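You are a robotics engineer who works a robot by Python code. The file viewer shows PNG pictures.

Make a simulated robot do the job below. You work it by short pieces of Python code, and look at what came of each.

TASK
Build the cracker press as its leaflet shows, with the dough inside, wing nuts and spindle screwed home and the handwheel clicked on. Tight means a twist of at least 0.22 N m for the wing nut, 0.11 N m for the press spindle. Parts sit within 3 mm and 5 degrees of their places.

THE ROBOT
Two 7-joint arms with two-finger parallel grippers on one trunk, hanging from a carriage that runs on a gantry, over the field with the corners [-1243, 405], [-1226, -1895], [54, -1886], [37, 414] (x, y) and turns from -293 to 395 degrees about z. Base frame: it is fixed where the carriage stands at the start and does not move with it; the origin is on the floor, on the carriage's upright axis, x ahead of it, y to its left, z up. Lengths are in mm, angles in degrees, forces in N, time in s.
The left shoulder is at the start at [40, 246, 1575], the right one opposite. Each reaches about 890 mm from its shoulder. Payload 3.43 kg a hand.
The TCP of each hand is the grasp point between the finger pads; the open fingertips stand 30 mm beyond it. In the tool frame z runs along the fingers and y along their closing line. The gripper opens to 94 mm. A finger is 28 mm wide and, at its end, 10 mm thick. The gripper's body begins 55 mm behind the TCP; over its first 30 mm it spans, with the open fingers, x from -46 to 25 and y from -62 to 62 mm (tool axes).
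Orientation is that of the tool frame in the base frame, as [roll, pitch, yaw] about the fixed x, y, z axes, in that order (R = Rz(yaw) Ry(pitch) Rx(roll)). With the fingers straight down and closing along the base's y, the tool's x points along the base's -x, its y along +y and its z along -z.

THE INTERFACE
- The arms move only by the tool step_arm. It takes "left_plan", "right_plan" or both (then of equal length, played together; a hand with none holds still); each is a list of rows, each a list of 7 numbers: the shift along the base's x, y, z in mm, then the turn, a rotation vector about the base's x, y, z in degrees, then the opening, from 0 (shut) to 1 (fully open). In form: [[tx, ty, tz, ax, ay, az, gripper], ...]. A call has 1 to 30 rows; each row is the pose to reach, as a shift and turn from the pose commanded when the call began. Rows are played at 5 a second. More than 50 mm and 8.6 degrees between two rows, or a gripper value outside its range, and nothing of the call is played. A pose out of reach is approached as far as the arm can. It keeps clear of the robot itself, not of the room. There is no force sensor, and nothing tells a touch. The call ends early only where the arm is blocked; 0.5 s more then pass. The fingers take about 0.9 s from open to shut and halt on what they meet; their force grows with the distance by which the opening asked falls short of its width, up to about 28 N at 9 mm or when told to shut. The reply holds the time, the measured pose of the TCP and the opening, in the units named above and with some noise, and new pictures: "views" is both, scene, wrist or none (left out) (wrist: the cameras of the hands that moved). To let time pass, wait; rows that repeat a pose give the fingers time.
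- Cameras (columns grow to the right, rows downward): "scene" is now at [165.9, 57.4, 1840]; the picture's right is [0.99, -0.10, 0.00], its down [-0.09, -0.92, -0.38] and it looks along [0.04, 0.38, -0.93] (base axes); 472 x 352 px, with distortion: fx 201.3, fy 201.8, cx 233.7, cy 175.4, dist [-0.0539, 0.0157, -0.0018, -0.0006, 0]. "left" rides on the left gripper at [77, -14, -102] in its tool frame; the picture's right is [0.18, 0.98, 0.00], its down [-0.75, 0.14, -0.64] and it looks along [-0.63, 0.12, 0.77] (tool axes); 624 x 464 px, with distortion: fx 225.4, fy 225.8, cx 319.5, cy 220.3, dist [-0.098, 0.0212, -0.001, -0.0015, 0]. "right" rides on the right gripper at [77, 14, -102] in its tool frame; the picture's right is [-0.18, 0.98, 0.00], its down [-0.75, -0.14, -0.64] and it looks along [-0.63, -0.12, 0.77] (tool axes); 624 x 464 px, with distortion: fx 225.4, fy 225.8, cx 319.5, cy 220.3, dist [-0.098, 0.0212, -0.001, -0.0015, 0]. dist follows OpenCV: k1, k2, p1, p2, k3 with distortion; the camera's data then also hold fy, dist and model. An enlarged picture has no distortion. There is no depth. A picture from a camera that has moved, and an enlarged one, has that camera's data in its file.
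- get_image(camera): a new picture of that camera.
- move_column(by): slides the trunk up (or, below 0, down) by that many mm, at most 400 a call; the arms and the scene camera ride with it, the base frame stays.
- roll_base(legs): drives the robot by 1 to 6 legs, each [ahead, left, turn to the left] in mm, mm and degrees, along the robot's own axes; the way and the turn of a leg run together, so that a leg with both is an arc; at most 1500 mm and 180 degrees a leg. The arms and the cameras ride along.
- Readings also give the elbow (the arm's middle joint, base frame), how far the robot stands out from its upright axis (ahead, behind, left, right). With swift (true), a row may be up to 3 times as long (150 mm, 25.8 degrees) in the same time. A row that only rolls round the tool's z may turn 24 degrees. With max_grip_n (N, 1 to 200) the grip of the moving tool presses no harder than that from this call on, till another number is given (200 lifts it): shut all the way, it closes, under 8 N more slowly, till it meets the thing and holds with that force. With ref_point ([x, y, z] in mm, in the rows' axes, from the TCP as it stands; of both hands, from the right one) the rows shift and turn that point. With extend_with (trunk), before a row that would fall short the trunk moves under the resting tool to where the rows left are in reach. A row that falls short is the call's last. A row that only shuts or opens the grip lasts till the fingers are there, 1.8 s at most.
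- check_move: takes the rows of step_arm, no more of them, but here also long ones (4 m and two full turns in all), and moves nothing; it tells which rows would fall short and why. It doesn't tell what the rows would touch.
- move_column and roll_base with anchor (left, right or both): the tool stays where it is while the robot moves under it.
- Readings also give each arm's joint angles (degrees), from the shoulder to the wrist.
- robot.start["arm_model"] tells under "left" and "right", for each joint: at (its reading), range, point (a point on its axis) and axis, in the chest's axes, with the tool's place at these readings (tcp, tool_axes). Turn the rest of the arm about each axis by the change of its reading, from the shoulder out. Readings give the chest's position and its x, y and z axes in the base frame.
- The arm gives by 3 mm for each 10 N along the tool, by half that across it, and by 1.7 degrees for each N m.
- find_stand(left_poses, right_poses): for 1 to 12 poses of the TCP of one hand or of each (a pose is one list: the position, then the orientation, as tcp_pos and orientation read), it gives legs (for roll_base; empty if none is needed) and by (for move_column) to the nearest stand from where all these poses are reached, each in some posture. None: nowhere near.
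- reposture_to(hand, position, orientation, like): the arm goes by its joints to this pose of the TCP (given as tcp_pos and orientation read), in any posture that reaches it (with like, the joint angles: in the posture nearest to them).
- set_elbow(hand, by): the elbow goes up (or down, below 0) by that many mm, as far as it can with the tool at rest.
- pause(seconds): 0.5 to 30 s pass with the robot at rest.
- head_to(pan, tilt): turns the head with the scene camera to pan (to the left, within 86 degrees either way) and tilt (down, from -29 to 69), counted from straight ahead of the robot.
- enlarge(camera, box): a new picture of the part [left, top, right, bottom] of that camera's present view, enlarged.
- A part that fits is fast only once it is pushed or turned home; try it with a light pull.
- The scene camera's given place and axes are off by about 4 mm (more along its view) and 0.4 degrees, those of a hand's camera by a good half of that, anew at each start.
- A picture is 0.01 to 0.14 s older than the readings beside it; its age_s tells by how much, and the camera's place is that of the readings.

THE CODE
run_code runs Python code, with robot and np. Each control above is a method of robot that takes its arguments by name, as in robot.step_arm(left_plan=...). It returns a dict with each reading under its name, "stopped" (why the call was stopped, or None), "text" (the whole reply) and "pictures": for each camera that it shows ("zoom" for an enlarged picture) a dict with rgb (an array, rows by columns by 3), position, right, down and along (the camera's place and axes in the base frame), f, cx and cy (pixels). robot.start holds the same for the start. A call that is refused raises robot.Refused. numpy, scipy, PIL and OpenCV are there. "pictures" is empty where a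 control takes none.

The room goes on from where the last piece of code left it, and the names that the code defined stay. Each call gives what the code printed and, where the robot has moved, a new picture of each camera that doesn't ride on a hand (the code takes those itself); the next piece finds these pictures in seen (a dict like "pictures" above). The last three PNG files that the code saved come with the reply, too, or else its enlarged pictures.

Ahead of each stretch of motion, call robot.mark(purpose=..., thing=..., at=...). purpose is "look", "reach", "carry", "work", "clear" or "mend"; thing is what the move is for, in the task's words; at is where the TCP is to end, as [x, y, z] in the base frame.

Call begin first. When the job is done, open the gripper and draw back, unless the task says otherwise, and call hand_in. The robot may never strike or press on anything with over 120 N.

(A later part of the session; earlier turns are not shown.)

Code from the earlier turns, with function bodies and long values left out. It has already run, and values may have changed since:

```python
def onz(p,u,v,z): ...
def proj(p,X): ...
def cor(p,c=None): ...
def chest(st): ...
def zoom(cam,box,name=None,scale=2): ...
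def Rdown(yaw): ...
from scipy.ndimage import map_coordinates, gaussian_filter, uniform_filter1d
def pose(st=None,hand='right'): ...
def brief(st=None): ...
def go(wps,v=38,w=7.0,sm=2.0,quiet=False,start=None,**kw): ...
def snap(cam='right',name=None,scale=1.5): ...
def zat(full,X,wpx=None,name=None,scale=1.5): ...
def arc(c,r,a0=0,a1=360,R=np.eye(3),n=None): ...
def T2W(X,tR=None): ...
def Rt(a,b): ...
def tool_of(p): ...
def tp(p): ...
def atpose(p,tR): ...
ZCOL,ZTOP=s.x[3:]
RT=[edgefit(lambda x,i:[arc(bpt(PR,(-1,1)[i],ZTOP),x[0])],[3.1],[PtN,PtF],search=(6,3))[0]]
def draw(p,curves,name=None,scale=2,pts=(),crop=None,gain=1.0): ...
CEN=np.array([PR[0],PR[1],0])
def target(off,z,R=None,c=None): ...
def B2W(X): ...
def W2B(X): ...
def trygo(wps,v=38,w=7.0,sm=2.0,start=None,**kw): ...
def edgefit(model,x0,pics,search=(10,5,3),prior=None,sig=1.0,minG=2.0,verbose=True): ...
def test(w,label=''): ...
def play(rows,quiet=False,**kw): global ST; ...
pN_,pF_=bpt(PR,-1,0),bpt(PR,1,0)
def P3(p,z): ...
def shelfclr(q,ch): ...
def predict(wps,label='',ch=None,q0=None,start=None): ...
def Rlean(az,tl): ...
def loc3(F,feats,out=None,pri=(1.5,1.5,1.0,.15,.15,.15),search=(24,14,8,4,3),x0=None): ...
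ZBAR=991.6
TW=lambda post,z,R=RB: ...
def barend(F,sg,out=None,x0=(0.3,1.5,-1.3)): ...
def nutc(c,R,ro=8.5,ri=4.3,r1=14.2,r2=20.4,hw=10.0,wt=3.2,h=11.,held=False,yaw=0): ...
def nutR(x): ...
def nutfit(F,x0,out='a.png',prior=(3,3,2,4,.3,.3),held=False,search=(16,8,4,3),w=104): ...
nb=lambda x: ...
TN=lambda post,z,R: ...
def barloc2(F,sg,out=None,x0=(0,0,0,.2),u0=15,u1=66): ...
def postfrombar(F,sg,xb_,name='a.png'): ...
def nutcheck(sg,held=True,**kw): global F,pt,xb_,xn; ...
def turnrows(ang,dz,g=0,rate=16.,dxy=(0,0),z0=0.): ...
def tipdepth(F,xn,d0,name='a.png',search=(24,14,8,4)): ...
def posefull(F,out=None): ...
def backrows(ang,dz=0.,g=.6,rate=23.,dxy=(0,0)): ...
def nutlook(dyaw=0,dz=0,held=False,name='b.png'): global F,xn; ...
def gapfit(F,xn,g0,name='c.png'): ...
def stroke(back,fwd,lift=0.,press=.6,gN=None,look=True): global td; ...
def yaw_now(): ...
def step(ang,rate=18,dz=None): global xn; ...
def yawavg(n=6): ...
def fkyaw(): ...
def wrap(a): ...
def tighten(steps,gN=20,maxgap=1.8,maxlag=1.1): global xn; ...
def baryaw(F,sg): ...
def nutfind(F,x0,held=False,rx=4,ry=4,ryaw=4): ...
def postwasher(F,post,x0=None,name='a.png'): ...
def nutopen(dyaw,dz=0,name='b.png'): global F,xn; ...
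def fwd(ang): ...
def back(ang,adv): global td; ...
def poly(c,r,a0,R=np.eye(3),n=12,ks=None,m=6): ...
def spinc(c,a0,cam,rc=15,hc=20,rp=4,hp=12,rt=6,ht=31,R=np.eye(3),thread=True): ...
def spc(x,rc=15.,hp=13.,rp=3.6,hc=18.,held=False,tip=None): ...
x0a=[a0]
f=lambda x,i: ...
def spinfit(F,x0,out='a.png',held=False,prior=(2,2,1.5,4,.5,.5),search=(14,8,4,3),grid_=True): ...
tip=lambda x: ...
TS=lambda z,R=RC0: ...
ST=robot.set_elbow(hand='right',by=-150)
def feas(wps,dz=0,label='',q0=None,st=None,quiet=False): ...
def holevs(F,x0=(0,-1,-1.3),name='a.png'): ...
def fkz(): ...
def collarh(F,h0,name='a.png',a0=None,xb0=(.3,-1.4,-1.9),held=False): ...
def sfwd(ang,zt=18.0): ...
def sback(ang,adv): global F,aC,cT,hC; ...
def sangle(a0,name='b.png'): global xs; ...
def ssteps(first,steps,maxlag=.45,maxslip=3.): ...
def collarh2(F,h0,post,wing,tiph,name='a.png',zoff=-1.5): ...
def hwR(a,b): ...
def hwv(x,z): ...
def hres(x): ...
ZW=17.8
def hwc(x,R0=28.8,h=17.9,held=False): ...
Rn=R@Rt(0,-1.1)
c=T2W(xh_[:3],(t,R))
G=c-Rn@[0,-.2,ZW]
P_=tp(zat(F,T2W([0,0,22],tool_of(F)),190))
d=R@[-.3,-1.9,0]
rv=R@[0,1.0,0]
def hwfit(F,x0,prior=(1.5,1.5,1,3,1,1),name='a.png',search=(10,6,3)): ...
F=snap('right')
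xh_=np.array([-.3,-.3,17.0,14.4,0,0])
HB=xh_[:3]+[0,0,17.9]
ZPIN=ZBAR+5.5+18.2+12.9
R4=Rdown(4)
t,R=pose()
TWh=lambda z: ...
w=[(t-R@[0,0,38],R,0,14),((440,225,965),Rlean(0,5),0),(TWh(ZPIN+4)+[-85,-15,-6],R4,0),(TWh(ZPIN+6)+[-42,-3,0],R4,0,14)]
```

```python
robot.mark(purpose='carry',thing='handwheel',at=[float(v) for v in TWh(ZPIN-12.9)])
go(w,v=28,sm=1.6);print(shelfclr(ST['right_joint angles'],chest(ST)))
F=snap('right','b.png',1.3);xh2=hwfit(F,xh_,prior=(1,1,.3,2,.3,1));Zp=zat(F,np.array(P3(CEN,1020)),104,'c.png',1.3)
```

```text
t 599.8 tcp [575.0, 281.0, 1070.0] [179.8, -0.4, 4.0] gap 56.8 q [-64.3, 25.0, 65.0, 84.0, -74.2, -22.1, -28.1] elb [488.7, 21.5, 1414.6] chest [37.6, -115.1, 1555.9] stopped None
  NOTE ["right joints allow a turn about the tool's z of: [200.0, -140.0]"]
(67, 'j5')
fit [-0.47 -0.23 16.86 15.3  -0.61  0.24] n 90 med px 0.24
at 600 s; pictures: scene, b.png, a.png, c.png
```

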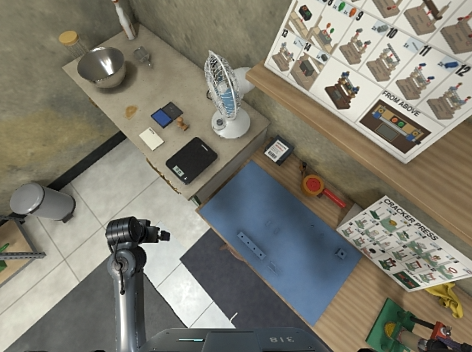

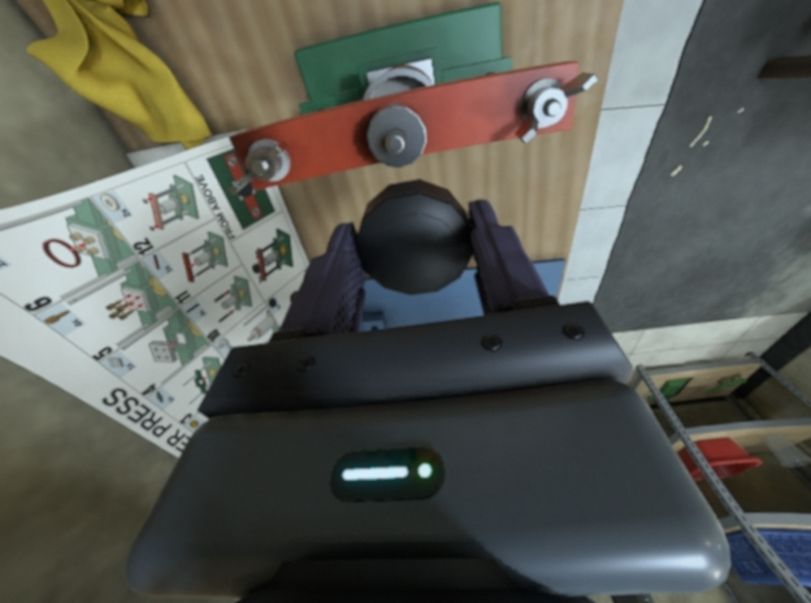

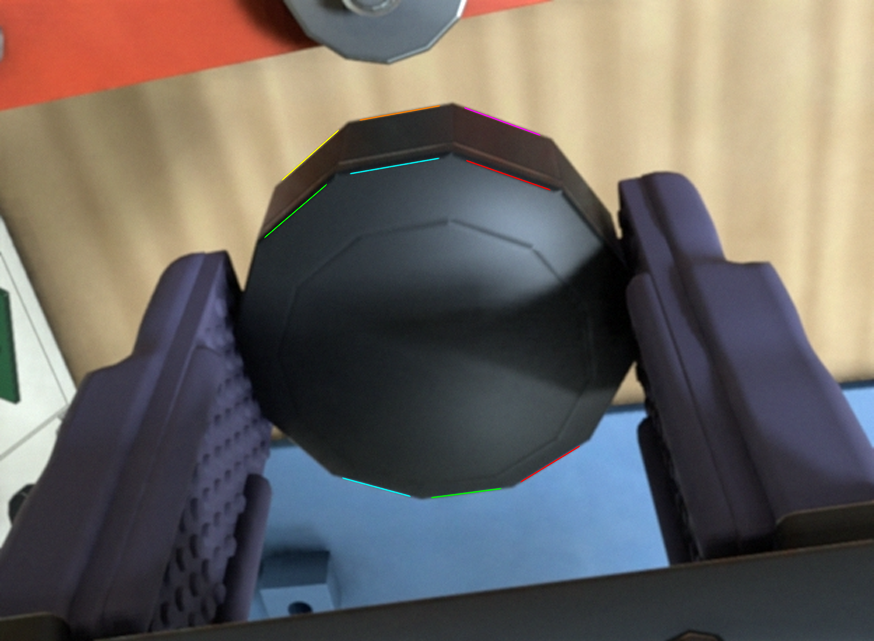

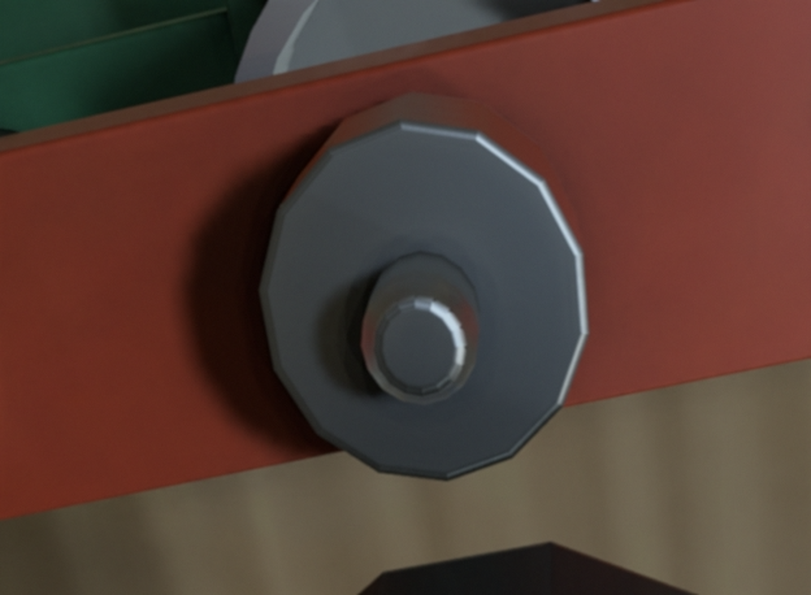

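```python
def nutfeats():
    fe=[]
    for post,wing,th in ((pN_,129,5.1),(pF_,116.5,4.9)):
        c=np.array(P3(post,ZTOP-th));fe.append((c,70,[arc(c,8.4,a,a+100,n=20) for a in (wing+40,wing+220)]+[arc(c+[0,0,th],RT[0],n=20)]))
    return fe
def locnuts(F,out='a.png'):
    fe=nutfeats();offs=[]
    for X,w_,cs in fe:
        Z=zat(F,X,w_);im=gaussian_filter(np.asarray(Z['rgb'],float),(1.5,1.5,0));G=np.sqrt(sum(np.gradient(im[...,k],axis=ax)**2 for k in range(3) for ax in (0,1)));best=None;P0=np.vstack(cs)
        for dx in np.arange(-4,4.1,.3):
            for dy in np.arange(-4,4.1,.3):
                uv=proj(cor(Z),P0+[dx,dy,-1]);s=np.minimum(map_coordinates(G,[uv[:,1],uv[:,0]],order=1),5).mean()
                if best is None or s>best[0]: best=(s,np.array([dx,dy,-1.]))
        offs.append(best[1])
    print(np.round(offs,1));return loc3(F,fe,out,pri=(6,6,4,.12,.12,.4),search=(14,8,5,3),x0=np.r_[-np.mean(offs,0),0,0,0])[0]
tR=locnuts(F)
Zq=atpose(Zp,tR);cam=cor(Zq)['position']
V=np.array([onz(cor(Zq),u/1.3,v/1.3,ZPIN-12.9) for u,v in [(402,122),(478,133),(542,183),(582,255),(587,333),(562,406),(513,455),(448,478),(381,470),(321,435),(276,370),(260,291),(278,211),(330,150)]]);print('collar centre',W2B(V.mean(0)),'r',np.linalg.norm(V-V.mean(0),axis=1).mean())
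pc=onz(cor(Zq),419/1.3,346/1.3,ZPIN);print('pin top',W2B(pc))
```

```text
[[-1.9 -1.  -1. ]
 [-1.6 -1.  -1. ]]
fit [ 1.71  0.81  0.82  0.04 -0.01  0.06] n 120 med px 0.49
located tcp [ 574.8   279.34 1070.23] [179.82  -0.44   4.09] | reading [575.0, 281.0, 1070.0] [179.8, -0.4, 4.0]
collar centre [[  -0.1    -0.21 1015.3 ]] r 14.768838670000696
pin top [[  -0.14   -0.42 1028.2 ]]
at 600 s; pictures: a.png
```

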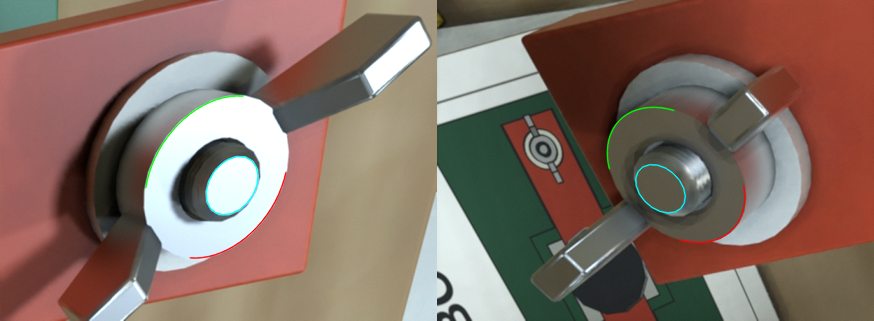

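```python
PIN=np.ravel(B2W([-.1,-.3,0]));HB=np.array([-.4,-.25,16.9+17.9])
go([(target(HB,ZPIN+6.5,R4,PIN),R4,0,13),(target(HB,ZPIN+3,R4,PIN),R4,0,3)],sm=1.3,start=tR)
F=snap('right','b.png',1.2);tR=locnuts(F);print('wheel hole - pin',T2W(HB,tR)-np.array(P3(PIN,ZPIN)))
```

```text
t 601.2 tcp [616.5, 284.7, 1064.3] [-179.8, -0.2, 3.9] gap 56.8 q [-63.5, 28.7, 65.9, 72.6, -72.6, -18.8, -35.9] elb [493.6, 44.8, 1418.0] chest [38.7, -115.0, 1556.9] stopped None
  NOTE ["right joints allow a turn about the tool's z of: [210.0, -130.0]"]
[[-2.5 -0.7 -1. ]
 [-2.2  0.2 -1. ]]
fit [ 1.88  0.23  0.08  0.05 -0.03  0.06] n 116 med px 0.52
located tcp [ 616.84  283.6  1065.71] [-179.82   -0.05    4.05] | reading [616.5, 284.7, 1064.3] [-179.8, -0.2, 3.9]
wheel hole - pin [-1.3   0.91  2.72]
at 601 s; pictures: scene, b.png, a.png
```

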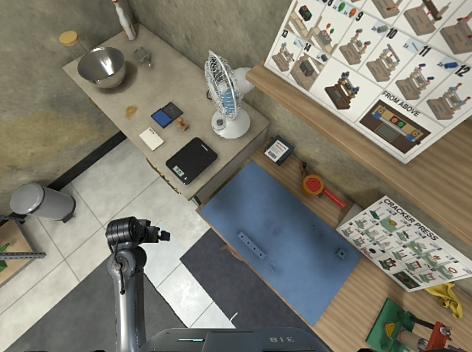

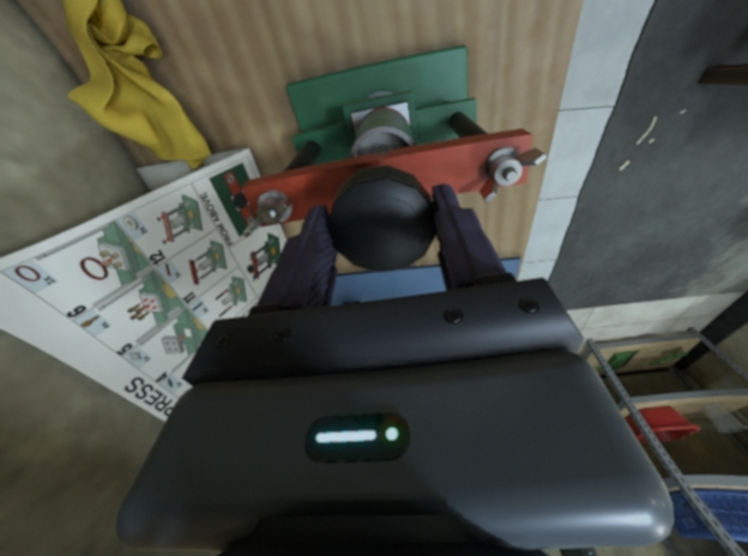

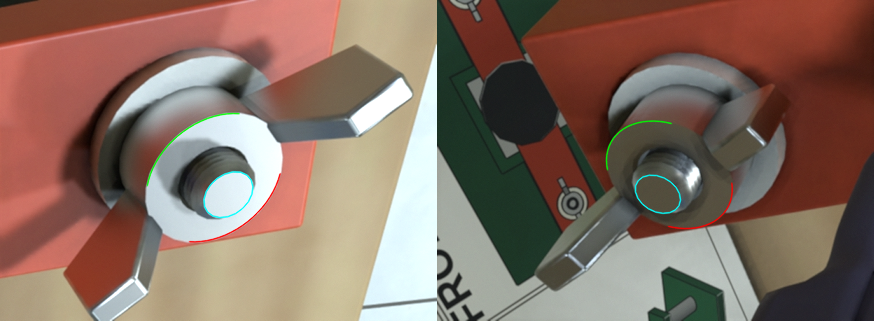

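```python
play([[1.0,-.6,-.8,0,0,0,0],[1.0,-.6,-1.4,0,0,0,0]])
F=snap('right');tR=locnuts(F,None);print('wheel hole - pin',T2W(HB,tR)-np.array(P3(PIN,ZPIN)))
```

```text
t 601.7 tcp [619.4, 283.7, 1063.9] [-179.8, -0.2, 3.9] gap 56.8 q [-63.6, 28.8, 65.8, 71.9, -72.4, -18.5, -36.5] elb [493.1, 43.8, 1416.0] chest [38.7, -115.0, 1556.9] stopped None
  NOTE ["right joints allow a turn about the tool's z of: [210.0, -130.0]"]
[[-1.9 -0.1 -1. ]
 [-1.6  0.5 -1. ]]
fit [ 1.37 -0.23  0.25  0.03 -0.02  0.07] n 115 med px 0.49
located tcp [ 619.76  282.68 1065.18] [-179.75   -0.13    4.04] | reading [619.4, 283.7, 1063.9] [-179.8, -0.2, 3.9]
wheel hole - pin [1.68 0.03 2.18]
at 602 s; pictures: scene, 1426_zoom.png, 1427_zoom.png, 1428_zoom.png
```

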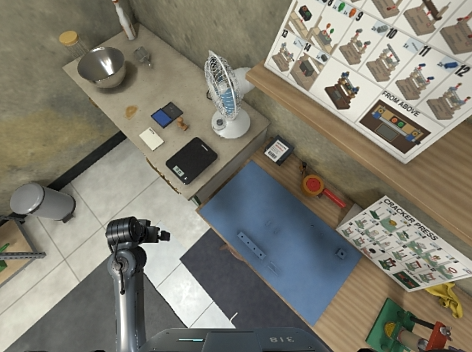

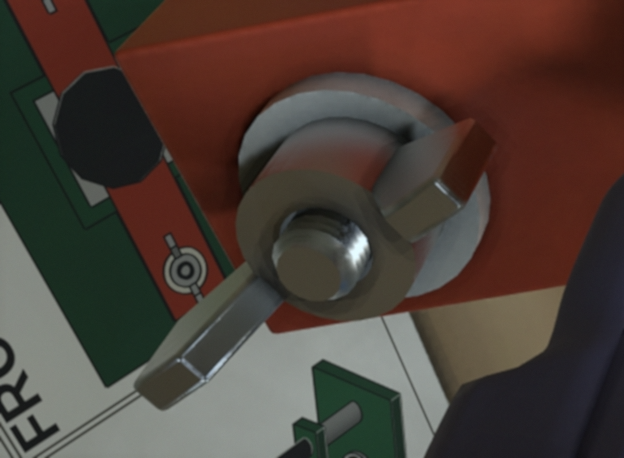

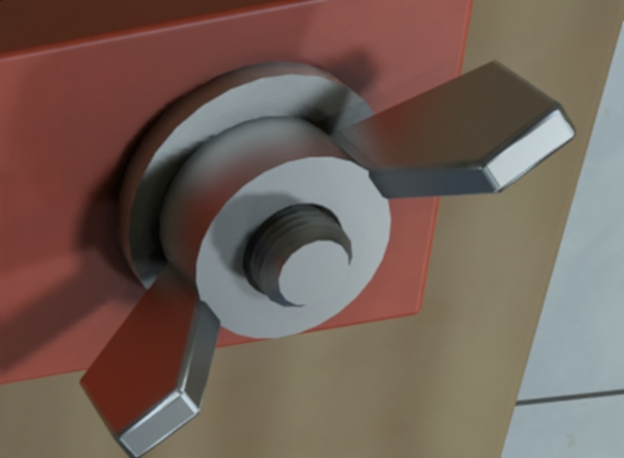

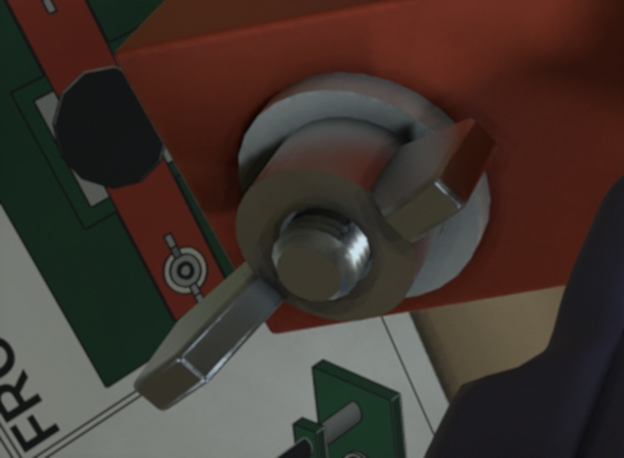

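```python
play([[-1.1,0,-.6,0,0,0,0],[-1.1,0,-1.2,0,0,0,0]])
F=snap('right');tR=locnuts(F,'a.png');print('wheel hole - pin',T2W(HB,tR)-np.array(P3(PIN,ZPIN)))
```

```text
t 602.4 tcp [617.9, 282.5, 1062.6] [-179.8, -0.2, 3.9] gap 56.8 q [-63.4, 28.6, 65.6, 72.1, -72.2, -18.7, -36.4] elb [490.5, 43.9, 1416.2] chest [38.7, -115.0, 1556.9] stopped None
  NOTE ["right joints allow a turn about the tool's z of: [210.0, -130.0]"]
[[-1.9 -0.1 -1. ]
 [-1.3  0.5 -1. ]]
fit [ 1.23 -0.14  0.32  0.04 -0.02  0.11] n 116 med px 0.51
located tcp [ 617.82  282.4  1063.17] [-179.79   -0.19    4.05] | reading [617.9, 282.5, 1062.6] [-179.8, -0.2, 3.9]
wheel hole - pin [-0.23 -0.27  0.17]
at 602 s; pictures: scene, a.png
```

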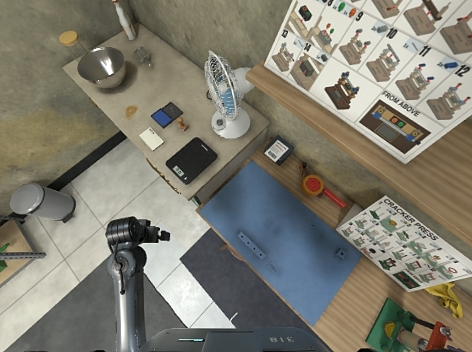

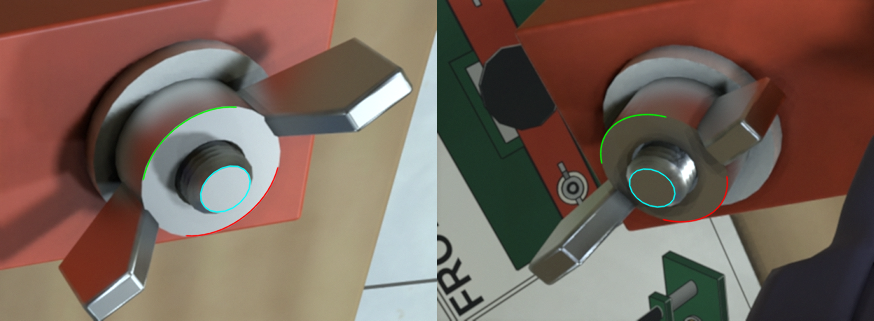

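```python
play([[0,.1,-z,0,0,0,0] for z in (2,4.5,7)]);CMD=7
def wstate(name='a.png'):
    global F,tR,xh2
    F=snap('right');tR=locnuts(F,None);xh2=hwfit(F,[-.45,-.25,16.9,15,0,0],prior=(1,.5,1,2,.3,1),name=name)
    o=T2W(xh2[:3]+Rt(xh2[4],xh2[5])@[0,0,17.9],tR)-np.array(P3(PIN,ZPIN));print('wheel hole - pin',o.round(2),'commanded depth',round(CMD-.2,1));return o
o=wstate()
```

```text
t 603.5 tcp [619.3, 284.8, 1054.4] [179.9, 0.3, 4.0] gap 56.8 q [-62.6, 29.3, 64.5, 70.1, -71.5, -18.3, -37.4] elb [492.5, 47.3, 1413.4] chest [38.7, -114.9, 1556.9] stopped None
  NOTE ["right joints allow a turn about the tool's z of: [220.0, -130.0]"]
[[-1.9 -0.1 -1. ]
 [-1.6 -0.7 -1. ]]
fit [ 1.92  0.32  1.45  0.06 -0.02  0.15] n 117 med px 0.49
located tcp [ 618.95  282.76 1055.31] [179.91   0.32   4.05] | reading [619.3, 284.8, 1054.4] [179.9, 0.3, 4.0]
fit [-0.4  -0.37 16.77 15.35 -0.56  0.27] n 90 med px 0.3
wheel hole - pin [ 0.69 -0.16 -7.56] commanded depth 6.8
at 603 s; pictures: scene, a.png
```

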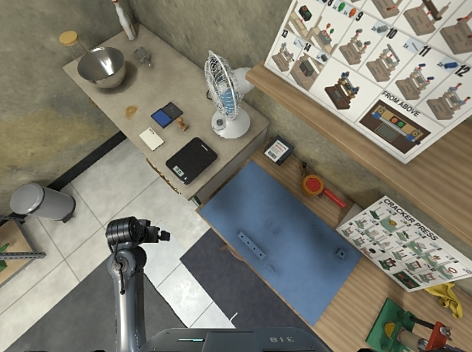

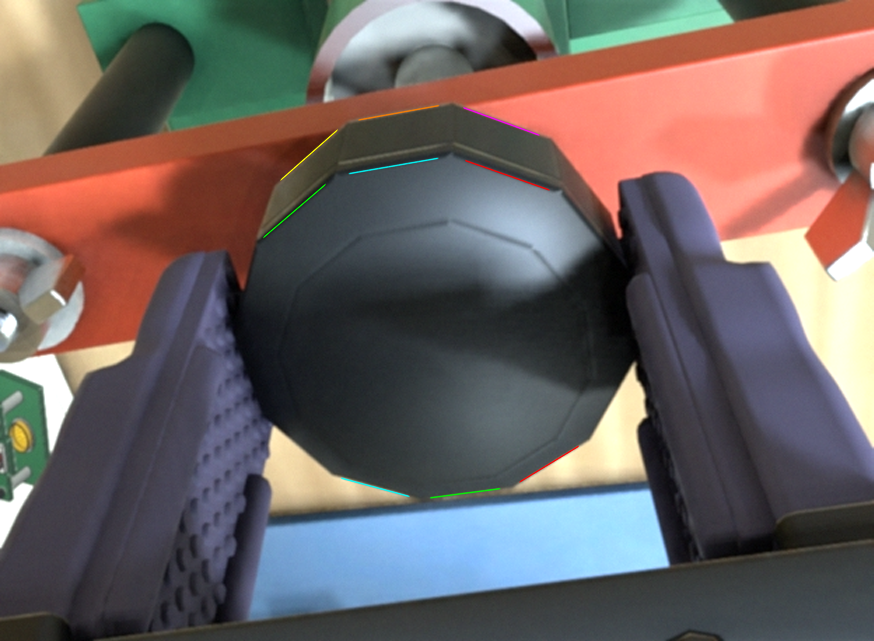

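```python
robot.mark(purpose='work',thing='handwheel',at=[618.,283.,1049.])
play([[-.3,0,-2.5,0,0,0,0],[-.3,0,-5,0,0,0,0]],quiet=True);CMD+=5;o=wstate(None)
play([[0,0,-2,0,0,0,0],[0,0,-4,0,0,0,0]],quiet=True);CMD+=4;o=wstate(None)
if o[2]>-12.3: play([[0,0,-2,0,0,0,0],[0,0,-4,0,0,0,0]],quiet=True);CMD+=4
o=wstate();brief()
```

```text
[[-0.4 -0.4 -1. ]
 [ 0.2 -0.7 -1. ]]
fit [ 0.21  0.47  1.45  0.06 -0.02  0.13] n 116 med px 0.53
located tcp [ 618.32  282.81 1052.  ] [179.93   0.16   4.09] | reading [618.2, 283.2, 1050.4] [179.9, 0.1, 3.9]
fit [-0.42 -0.36 16.78 15.46 -0.55  0.26] n 90 med px 0.34
wheel hole - pin [  0.13  -0.1  -10.88] commanded depth 11.8
[[-0.7  0.5 -1. ]
 [-0.1 -0.1 -1. ]]
fit [ 0.59 -0.25  1.54  0.05 -0.02  0.07] n 116 med px 0.52
located tcp [ 618.5   283.05 1050.67] [-179.72    0.08    4.07] | reading [618.4, 285.0, 1049.0] [-179.7, 0.0, 4.0]
fit [-0.45 -0.37 16.82 15.49 -0.56  0.64] n 90 med px 0.36
wheel hole - pin [  0.43   0.36 -12.25] commanded depth 15.8
[[-1.3  0.2 -1. ]
 [-1.3  1.1 -1. ]]
fit [ 0.78 -0.52  0.28  0.05 -0.03  0.05] n 114 med px 0.51
located tcp [ 618.55  282.86 1050.69] [-179.5     0.31    4.06] | reading [618.5, 284.9, 1049.0] [-179.5, 0.3, 4.1]
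fit [-0.47 -0.36 16.82 15.43 -0.52  1.12] n 90 med px 0.38
wheel hole - pin [  0.47   0.31 -12.23] commanded depth 19.8
t 605.2 tcp [618.5, 284.9, 1049.0] [-179.5, 0.3, 4.1] gap 56.8 q [-62.2, 29.0, 63.9, 69.9, -70.5, -18.2, -38.0] elb [491.2, 47.5, 1412.4] chest [39.1, -114.7, 1557.2] stopped None
  NOTE ["right joints allow a turn about the tool's z of: [220.0, -130.0]"]
at 605 s; pictures: scene, a.png
```

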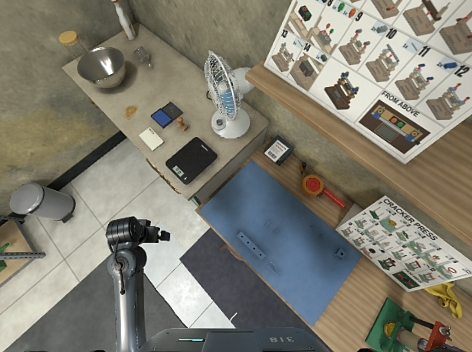

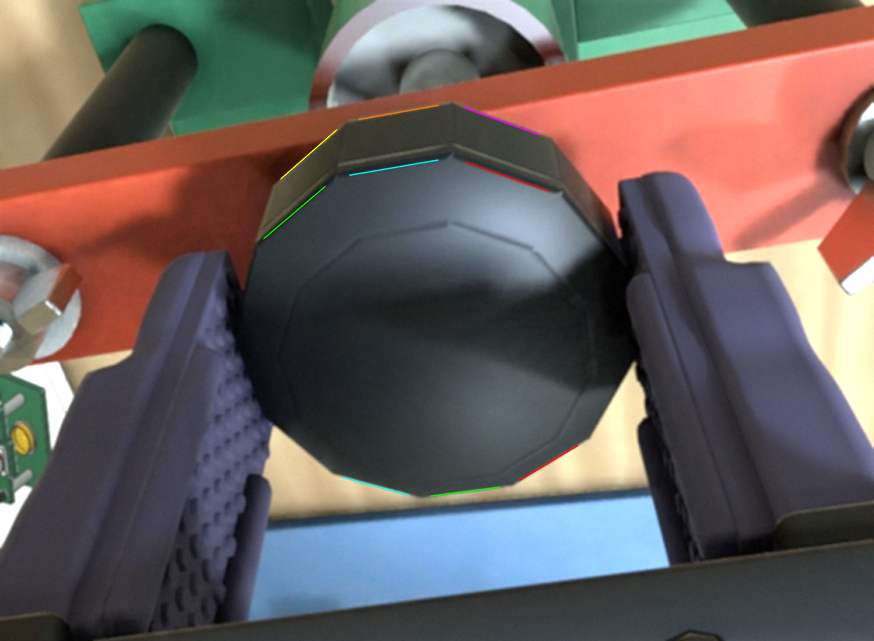

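```python
play([[0,0,z,0,0,0,0] for z in (4,8,10.5,12)]);CMD-=12;o=wstate()
```

```text
t 606.3 tcp [616.9, 283.9, 1054.9] [179.9, 0.3, 3.9] gap 56.8 q [-62.8, 29.3, 64.4, 70.5, -71.5, -18.2, -37.0] elb [494.1, 48.7, 1414.9] chest [38.7, -115.0, 1556.9] stopped None
  NOTE ["right joints allow a turn about the tool's z of: [220.0, -130.0]"]
[[-2.5 -0.1 -1. ]
 [-2.2  0.5 -1. ]]
fit [ 1.95 -0.1   0.3   0.05 -0.02  0.15] n 116 med px 0.51
located tcp [ 617.92  282.77 1055.93] [179.93   0.3    4.05] | reading [616.9, 283.9, 1054.9] [179.9, 0.3, 3.9]
fit [-0.38 -0.39 16.72 15.28 -0.56  1.42] n 90 med px 0.3
wheel hole - pin [ 0.05 -0.09 -6.88] commanded depth 7.8
at 606 s; pictures: scene, a.png
```

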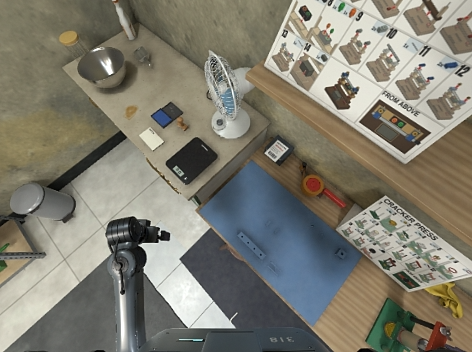

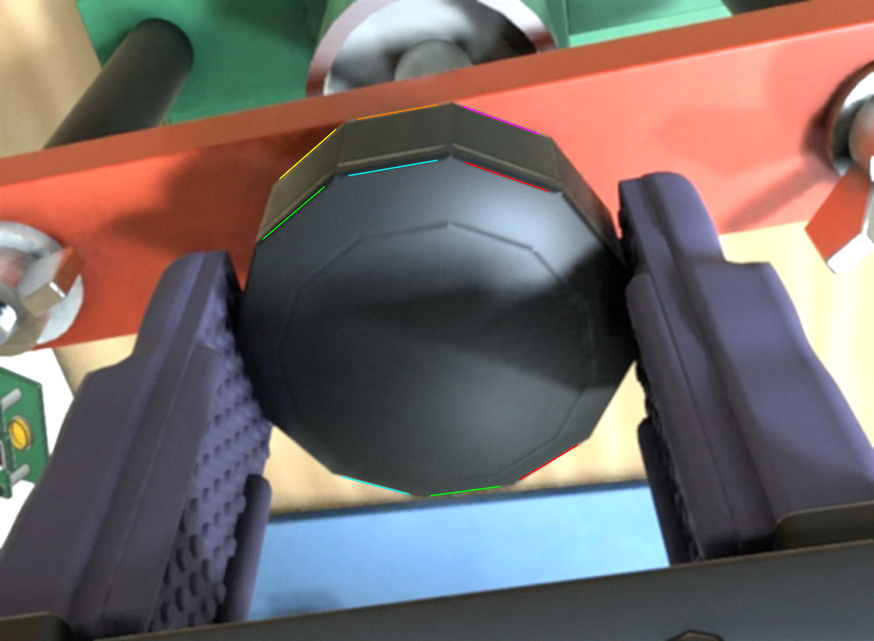

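```python
robot.mark(purpose='mend',thing='handwheel',at=[618.,283.,1049.])
play([[0,0,z,0,0,0,0] for z in (4,9,14,17,17,13,9.5)]);CMD-=9.5;o=wstate()
```

```text
t 608.0 tcp [617.6, 284.0, 1064.2] [179.9, 0.3, 3.9] gap 56.8 q [-63.8, 29.2, 65.2, 71.9, -72.4, -17.9, -35.9] elb [490.6, 46.5, 1420.3] chest [38.7, -115.0, 1556.9] stopped None
  NOTE ["right joints allow a turn about the tool's z of: [210.0, -130.0]"]
[[-1.3 -0.4 -1. ]
 [-0.7 -0.1 -1. ]]
fit [ 0.87  0.43  0.75  0.05 -0.02  0.18] n 115 med px 0.51
located tcp [ 617.45  282.65 1063.89] [179.85   0.24   4.07] | reading [617.6, 284.0, 1064.2] [179.9, 0.3, 3.9]
fit [-0.17 -0.47 16.32 15.81 -0.54  1.37] n 90 med px 0.5
wheel hole - pin [-0.19 -0.16  1.47] commanded depth -1.7
at 608 s; pictures: scene, a.png
```

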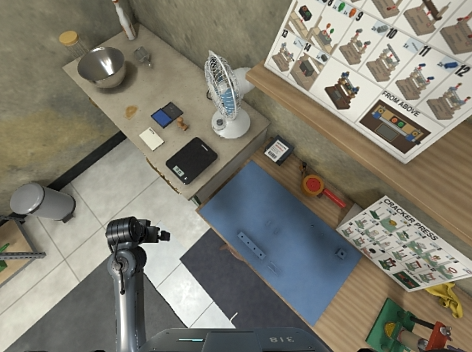

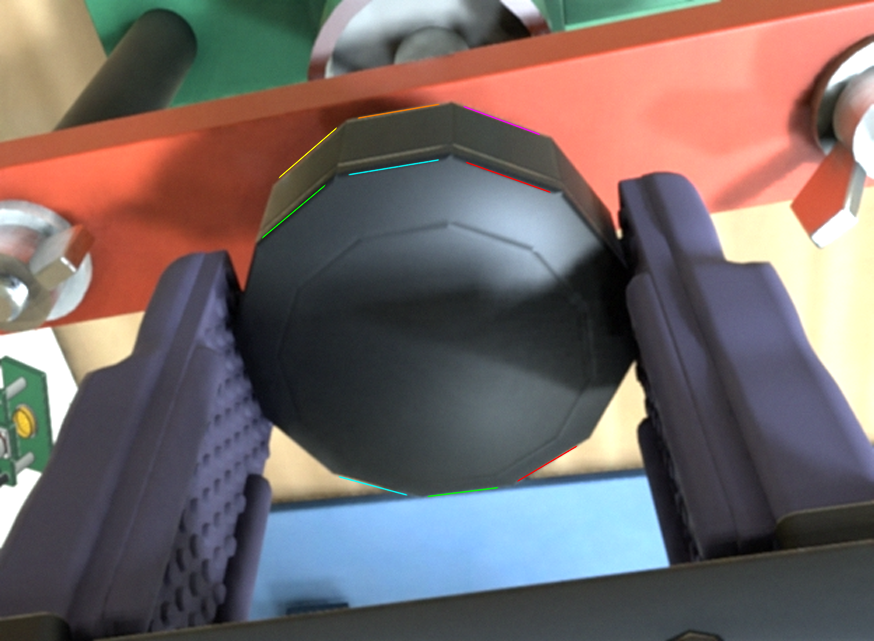

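```python
robot.mark(purpose='work',thing='handwheel',at=[618.,283.,1049.])
import io,contextlib
def to_depth(c,step=3.):
    global CMD
    d=c+.2-CMD;n=max(1,int(np.ceil(abs(d)/step)));play([[0,0,-d*(k+1)/n,0,0,0,0] for k in range(n)],quiet=True);CMD+=d
    with contextlib.redirect_stdout(io.StringIO()): o=wstate(None)
    print('commanded',round(c,1),'hole-pin',o.round(2),'hand z',round(tR[0][2],2),'fk',round(fkz(),2),'in hand',xh2.round(1),ST['stopped']);return o
for c in (9,11,13,15,18,23):
    o=to_depth(c)
    if ST['stopped'] or (c==9 and o[2]>-6): break
```

```text
commanded 9 hole-pin [ 0.38  0.67 -9.5 ] hand z 1053.31 fk 1053.03 in hand [-0.4 -0.4 16.7 15.3 -0.6  1.4] None
commanded 11 hole-pin [  0.18  -0.16 -10.64] hand z 1052.21 fk 1051.93 in hand [-0.4 -0.4 16.8 15.5 -0.5  1.4] None
commanded 13 hole-pin [  0.27  -0.08 -11.4 ] hand z 1051.44 fk 1051.33 in hand [-0.4 -0.4 16.7 15.5 -0.5  1.4] None
commanded 15 hole-pin [  0.42   0.34 -12.19] hand z 1050.73 fk 1050.96 in hand [-0.5 -0.4 16.8 15.4 -0.5  1.3] None
commanded 18 hole-pin [  0.41   0.37 -12.22] hand z 1050.72 fk 1050.31 in hand [-0.5 -0.4 16.8 15.4 -0.5  1.3] None
commanded 23 hole-pin [  0.48   0.4  -12.27] hand z 1050.55 fk 1048.48 in hand [-0.5 -0.4 16.7 15.4 -0.5  1.4] None
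at 611 s; pictures: scene, 1522_zoom.png, 1523_zoom.png, 1524_zoom.png
```

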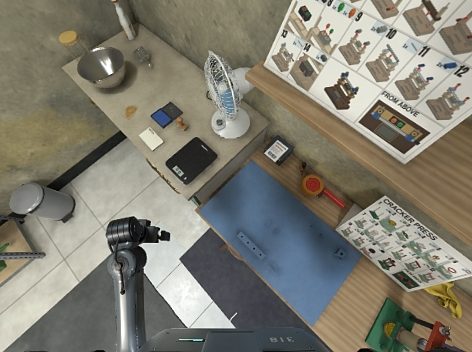

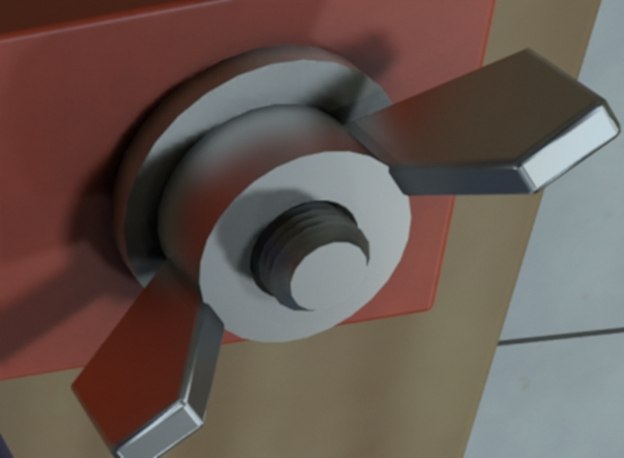

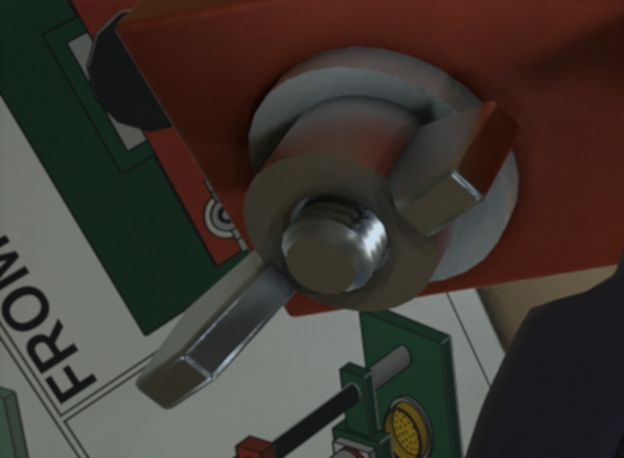

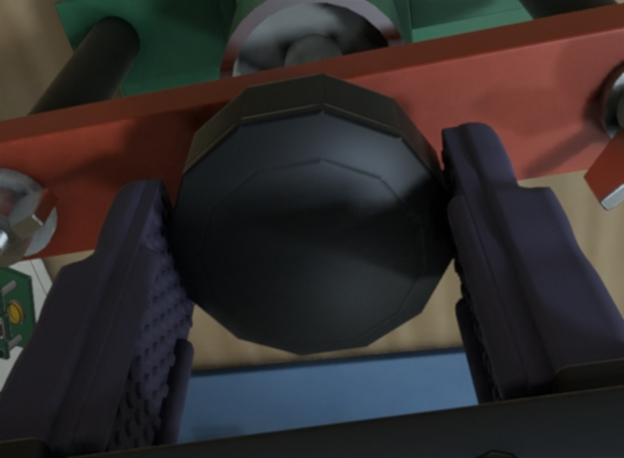

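```python
o=to_depth(12.2)
if o[2]<-11.8: o=to_depth(11.3)
with contextlib.redirect_stdout(io.StringIO()): wstate('a.png')
```

```text
commanded 12.2 hole-pin [  0.43   0.39 -12.16] hand z 1050.63 fk 1049.69 in hand [-0.5 -0.4 16.7 15.3 -0.5  1.4] None
commanded 11.3 hole-pin [  0.42   0.4  -12.18] hand z 1050.62 fk 1050.01 in hand [-0.5 -0.4 16.7 15.3 -0.5  1.3] None
at 613 s; pictures: scene, a.png
```

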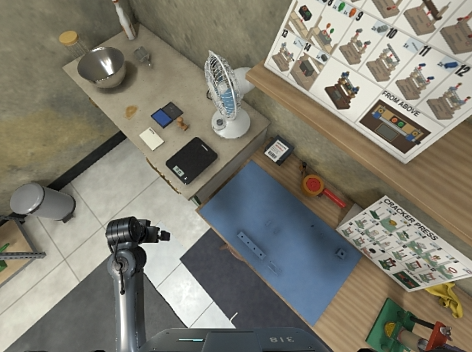

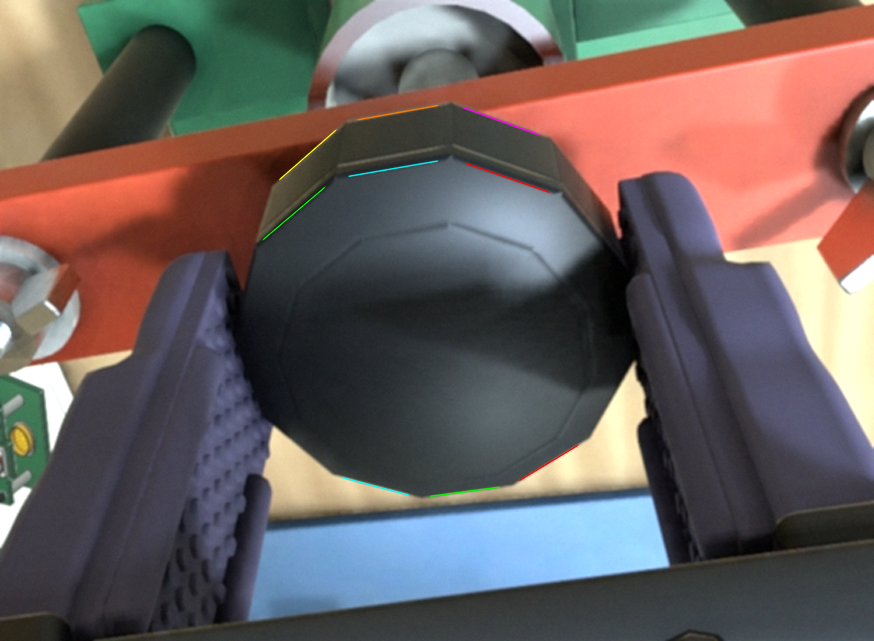

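```python
robot.mark(purpose='clear',thing='handwheel',at=[480.,230.,1070.])
play([[0,0,-1.5,0,0,0,0],[0,0,-1.5,0,0,0,.74]]);CMD+=1.5
F=snap('right','b.png',1.3);tR=locnuts(F,None);P_=tp(zat(F,T2W([0,0,22],tool_of(F)),190));x0a[0]=15
x=edgefit(lambda x,i:hwc(x,held=True),xh2,[P_],search=(16,10,6,3),prior=[2,2,1,2,.3,1],minG=.4);draw(P_,hwc(x,held=True),'a.png',1.4,gain=2)
print('wheel hole - pin',T2W(x[:3]+Rt(x[4],x[5])@[0,0,17.9],tR)-np.array(P3(PIN,ZPIN)))
t,R=pose()
w=[(t+[0,0,22],None,.74,10),(t+[-60,-12,24],None,.8,22),((470,225,1050),R4,.9)]
feas(w);predict(w);test(w)
```

```text
t 613.8 tcp [617.1, 284.3, 1049.9] [-179.7, 0.2, 4.0] gap 69.8 q [-62.7, 29.2, 63.4, 70.4, -70.2, -17.8, -37.2] elb [488.3, 47.2, 1413.6] chest [38.1, -114.2, 1556.2] stopped None
  NOTE ["right joints allow a turn about the tool's z of: [220.0, -130.0]"]
[[-1.3 -0.1 -1. ]
 [-0.7 -0.4 -1. ]]
fit [ 0.92  0.07  1.17  0.06 -0.03  0.11] n 115 med px 0.51
located tcp [ 616.89  282.93 1050.65] [-179.69    0.33    4.04] | reading [617.1, 284.3, 1049.9] [-179.7, 0.2, 4.0]
fit [ 1.14 -0.34 16.78 15.2  -0.73  1.15] n 90 med px 0.3
wheel hole - pin [  0.42   0.29 -12.23]
 worst IK err 0.0 j1/j5 margin 7.4 end [-62.  10.  61. 105. -74. -33. -21.] shelf (65, 'j5') max q2 29.0 j7 -37.0 -21.0
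 end q [-63.  11.  59. 105. -72. -32. -20.] | shelf (64, 'j5') q [-64.  28.  66.  74. -72. -18. -35.] | min [-65.  11.  59.  71. -75. -32. -37.] max [-63.  29.  66. 105. -71. -18. -20.]
 10 every row is in reach
at 614 s; pictures: scene, b.png, a.png
```

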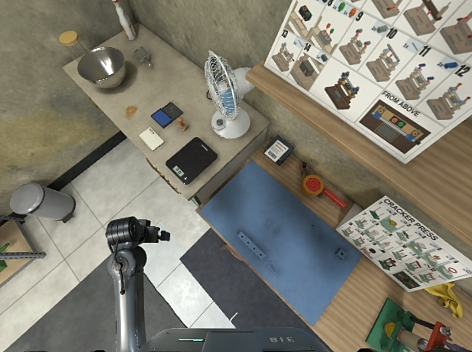

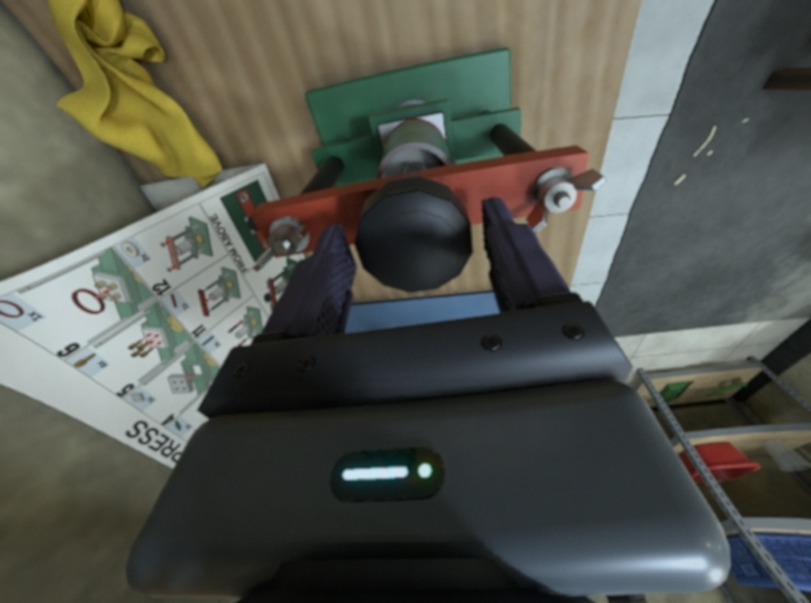

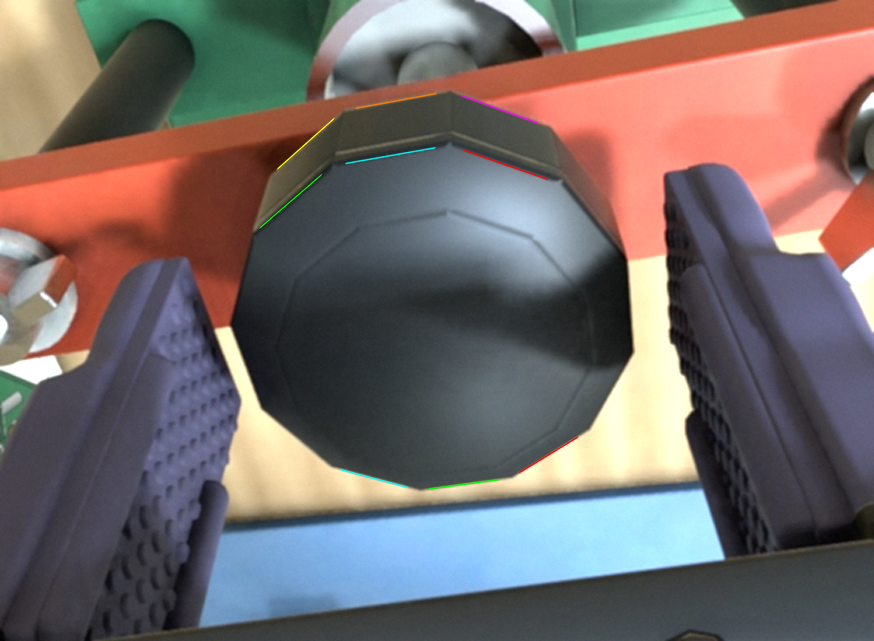

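```python
w=[(t+[0,0,21],None,.74,10),(t+[-50,0,22],None,.8,20),((500,255,1045),R4,.9),((420,235,1000),R4,1.)]
feas(w);predict(w)
robot.mark(purpose='clear',thing='handwheel',at=[420.,235.,1000.])
trygo(w,v=30,sm=1.5);print(shelfclr(ST['right_joint angles'],chest(ST)))
S=snap('scene','a.png',2);zoom('scene',[352,262,472,352],'b.png',2);F=snap('right','c.png',1.3)
```

```text
worst IK err 0.0 j1/j5 margin 8.1 end [-56.  10.  52. 103. -67. -40. -23.] shelf (64, 'j5') max q2 29.0 j7 -37.0 -22.0
 end q [-57.  11.  50. 104. -66. -39. -22.] | shelf (63, 'j5') q [-65.  28.  66.  77. -73. -19. -33.] | min [-65.  11.  50.  71. -74. -39. -37.] max [-57.  29.  66. 104. -66. -18. -21.]
t 616.6 tcp [419.5, 233.9, 1000.5] [179.7, 0.0, 3.9] gap 93.3 q [-56.9, 10.3, 50.8, 103.6, -66.5, -39.1, -22.0] elb [432.2, -42.6, 1362.2] chest [38.1, -114.2, 1555.8] stopped None
  NOTE ["right joints allow a turn about the tool's z of: [200.0, -150.0]"]
(153, 'j5')
at 617 s; pictures: scene, a.png, b.png, c.png
```

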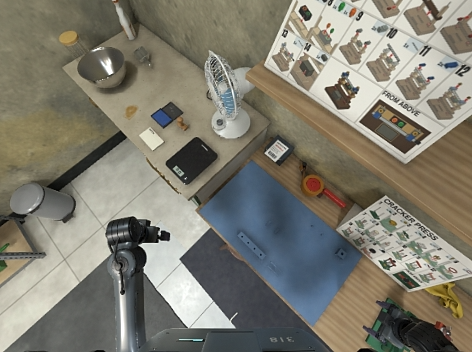

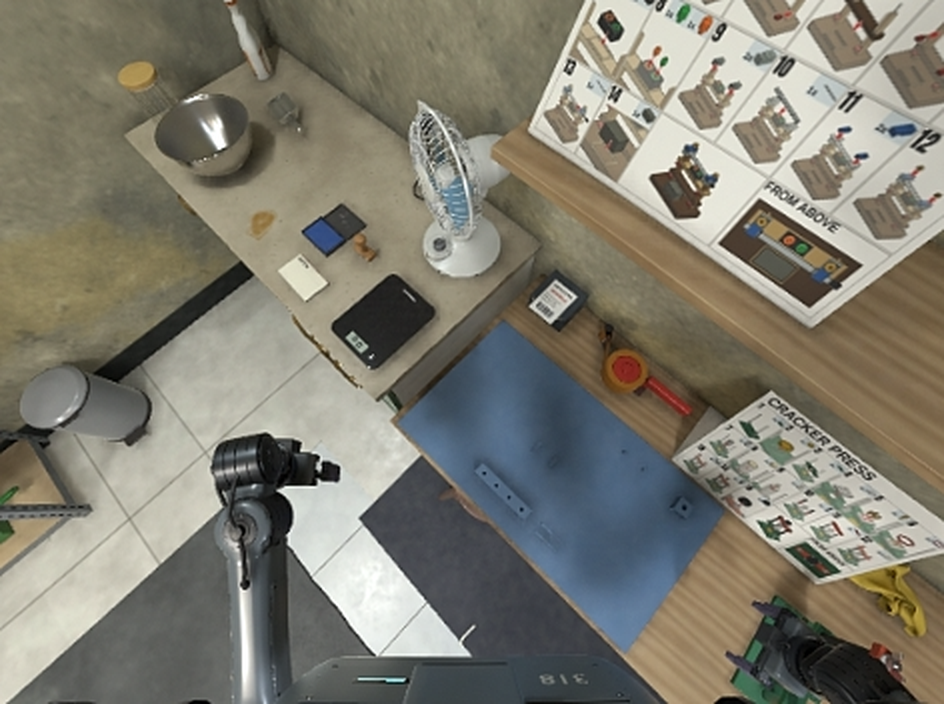

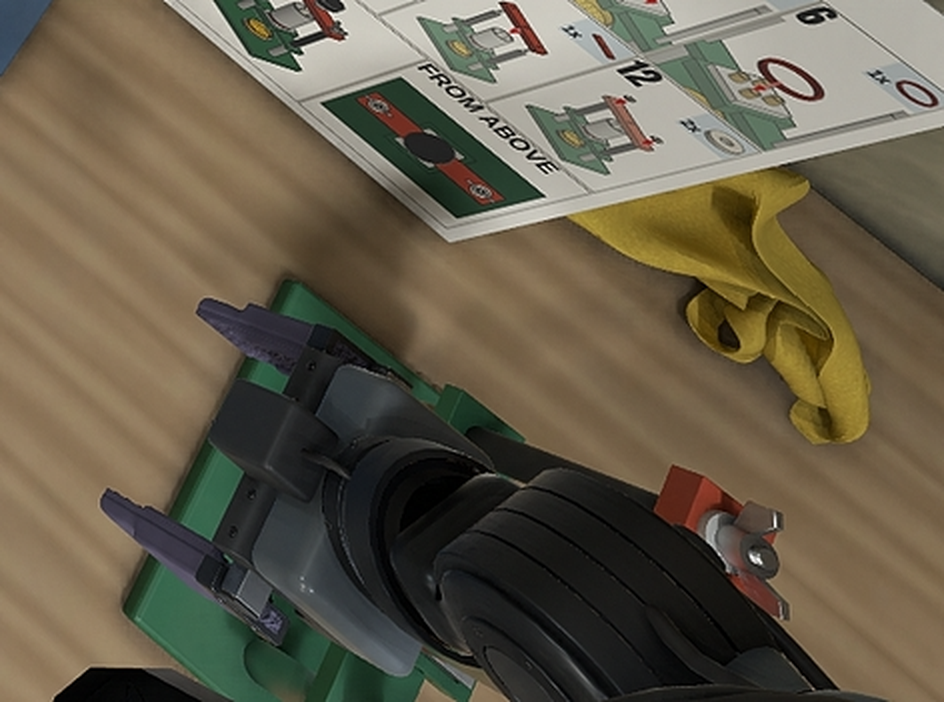

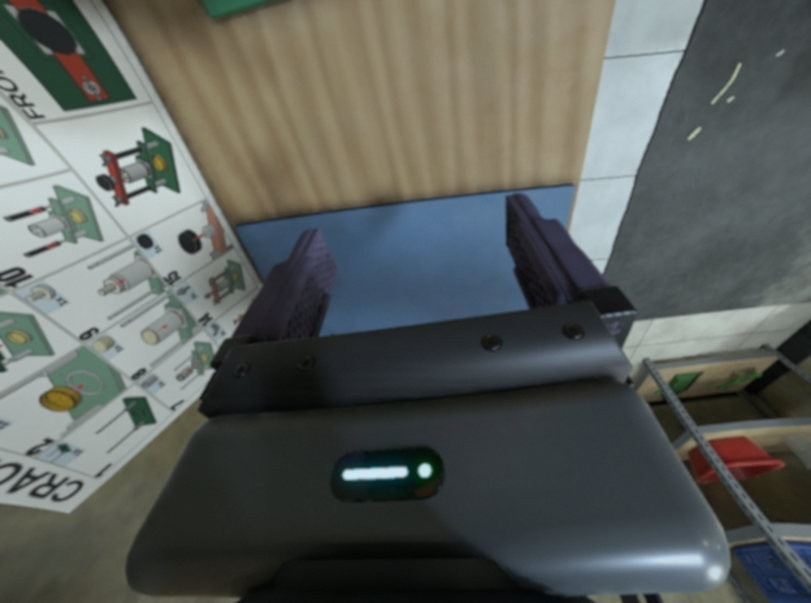

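Request:
hand_in()

```text
Handed in.
```

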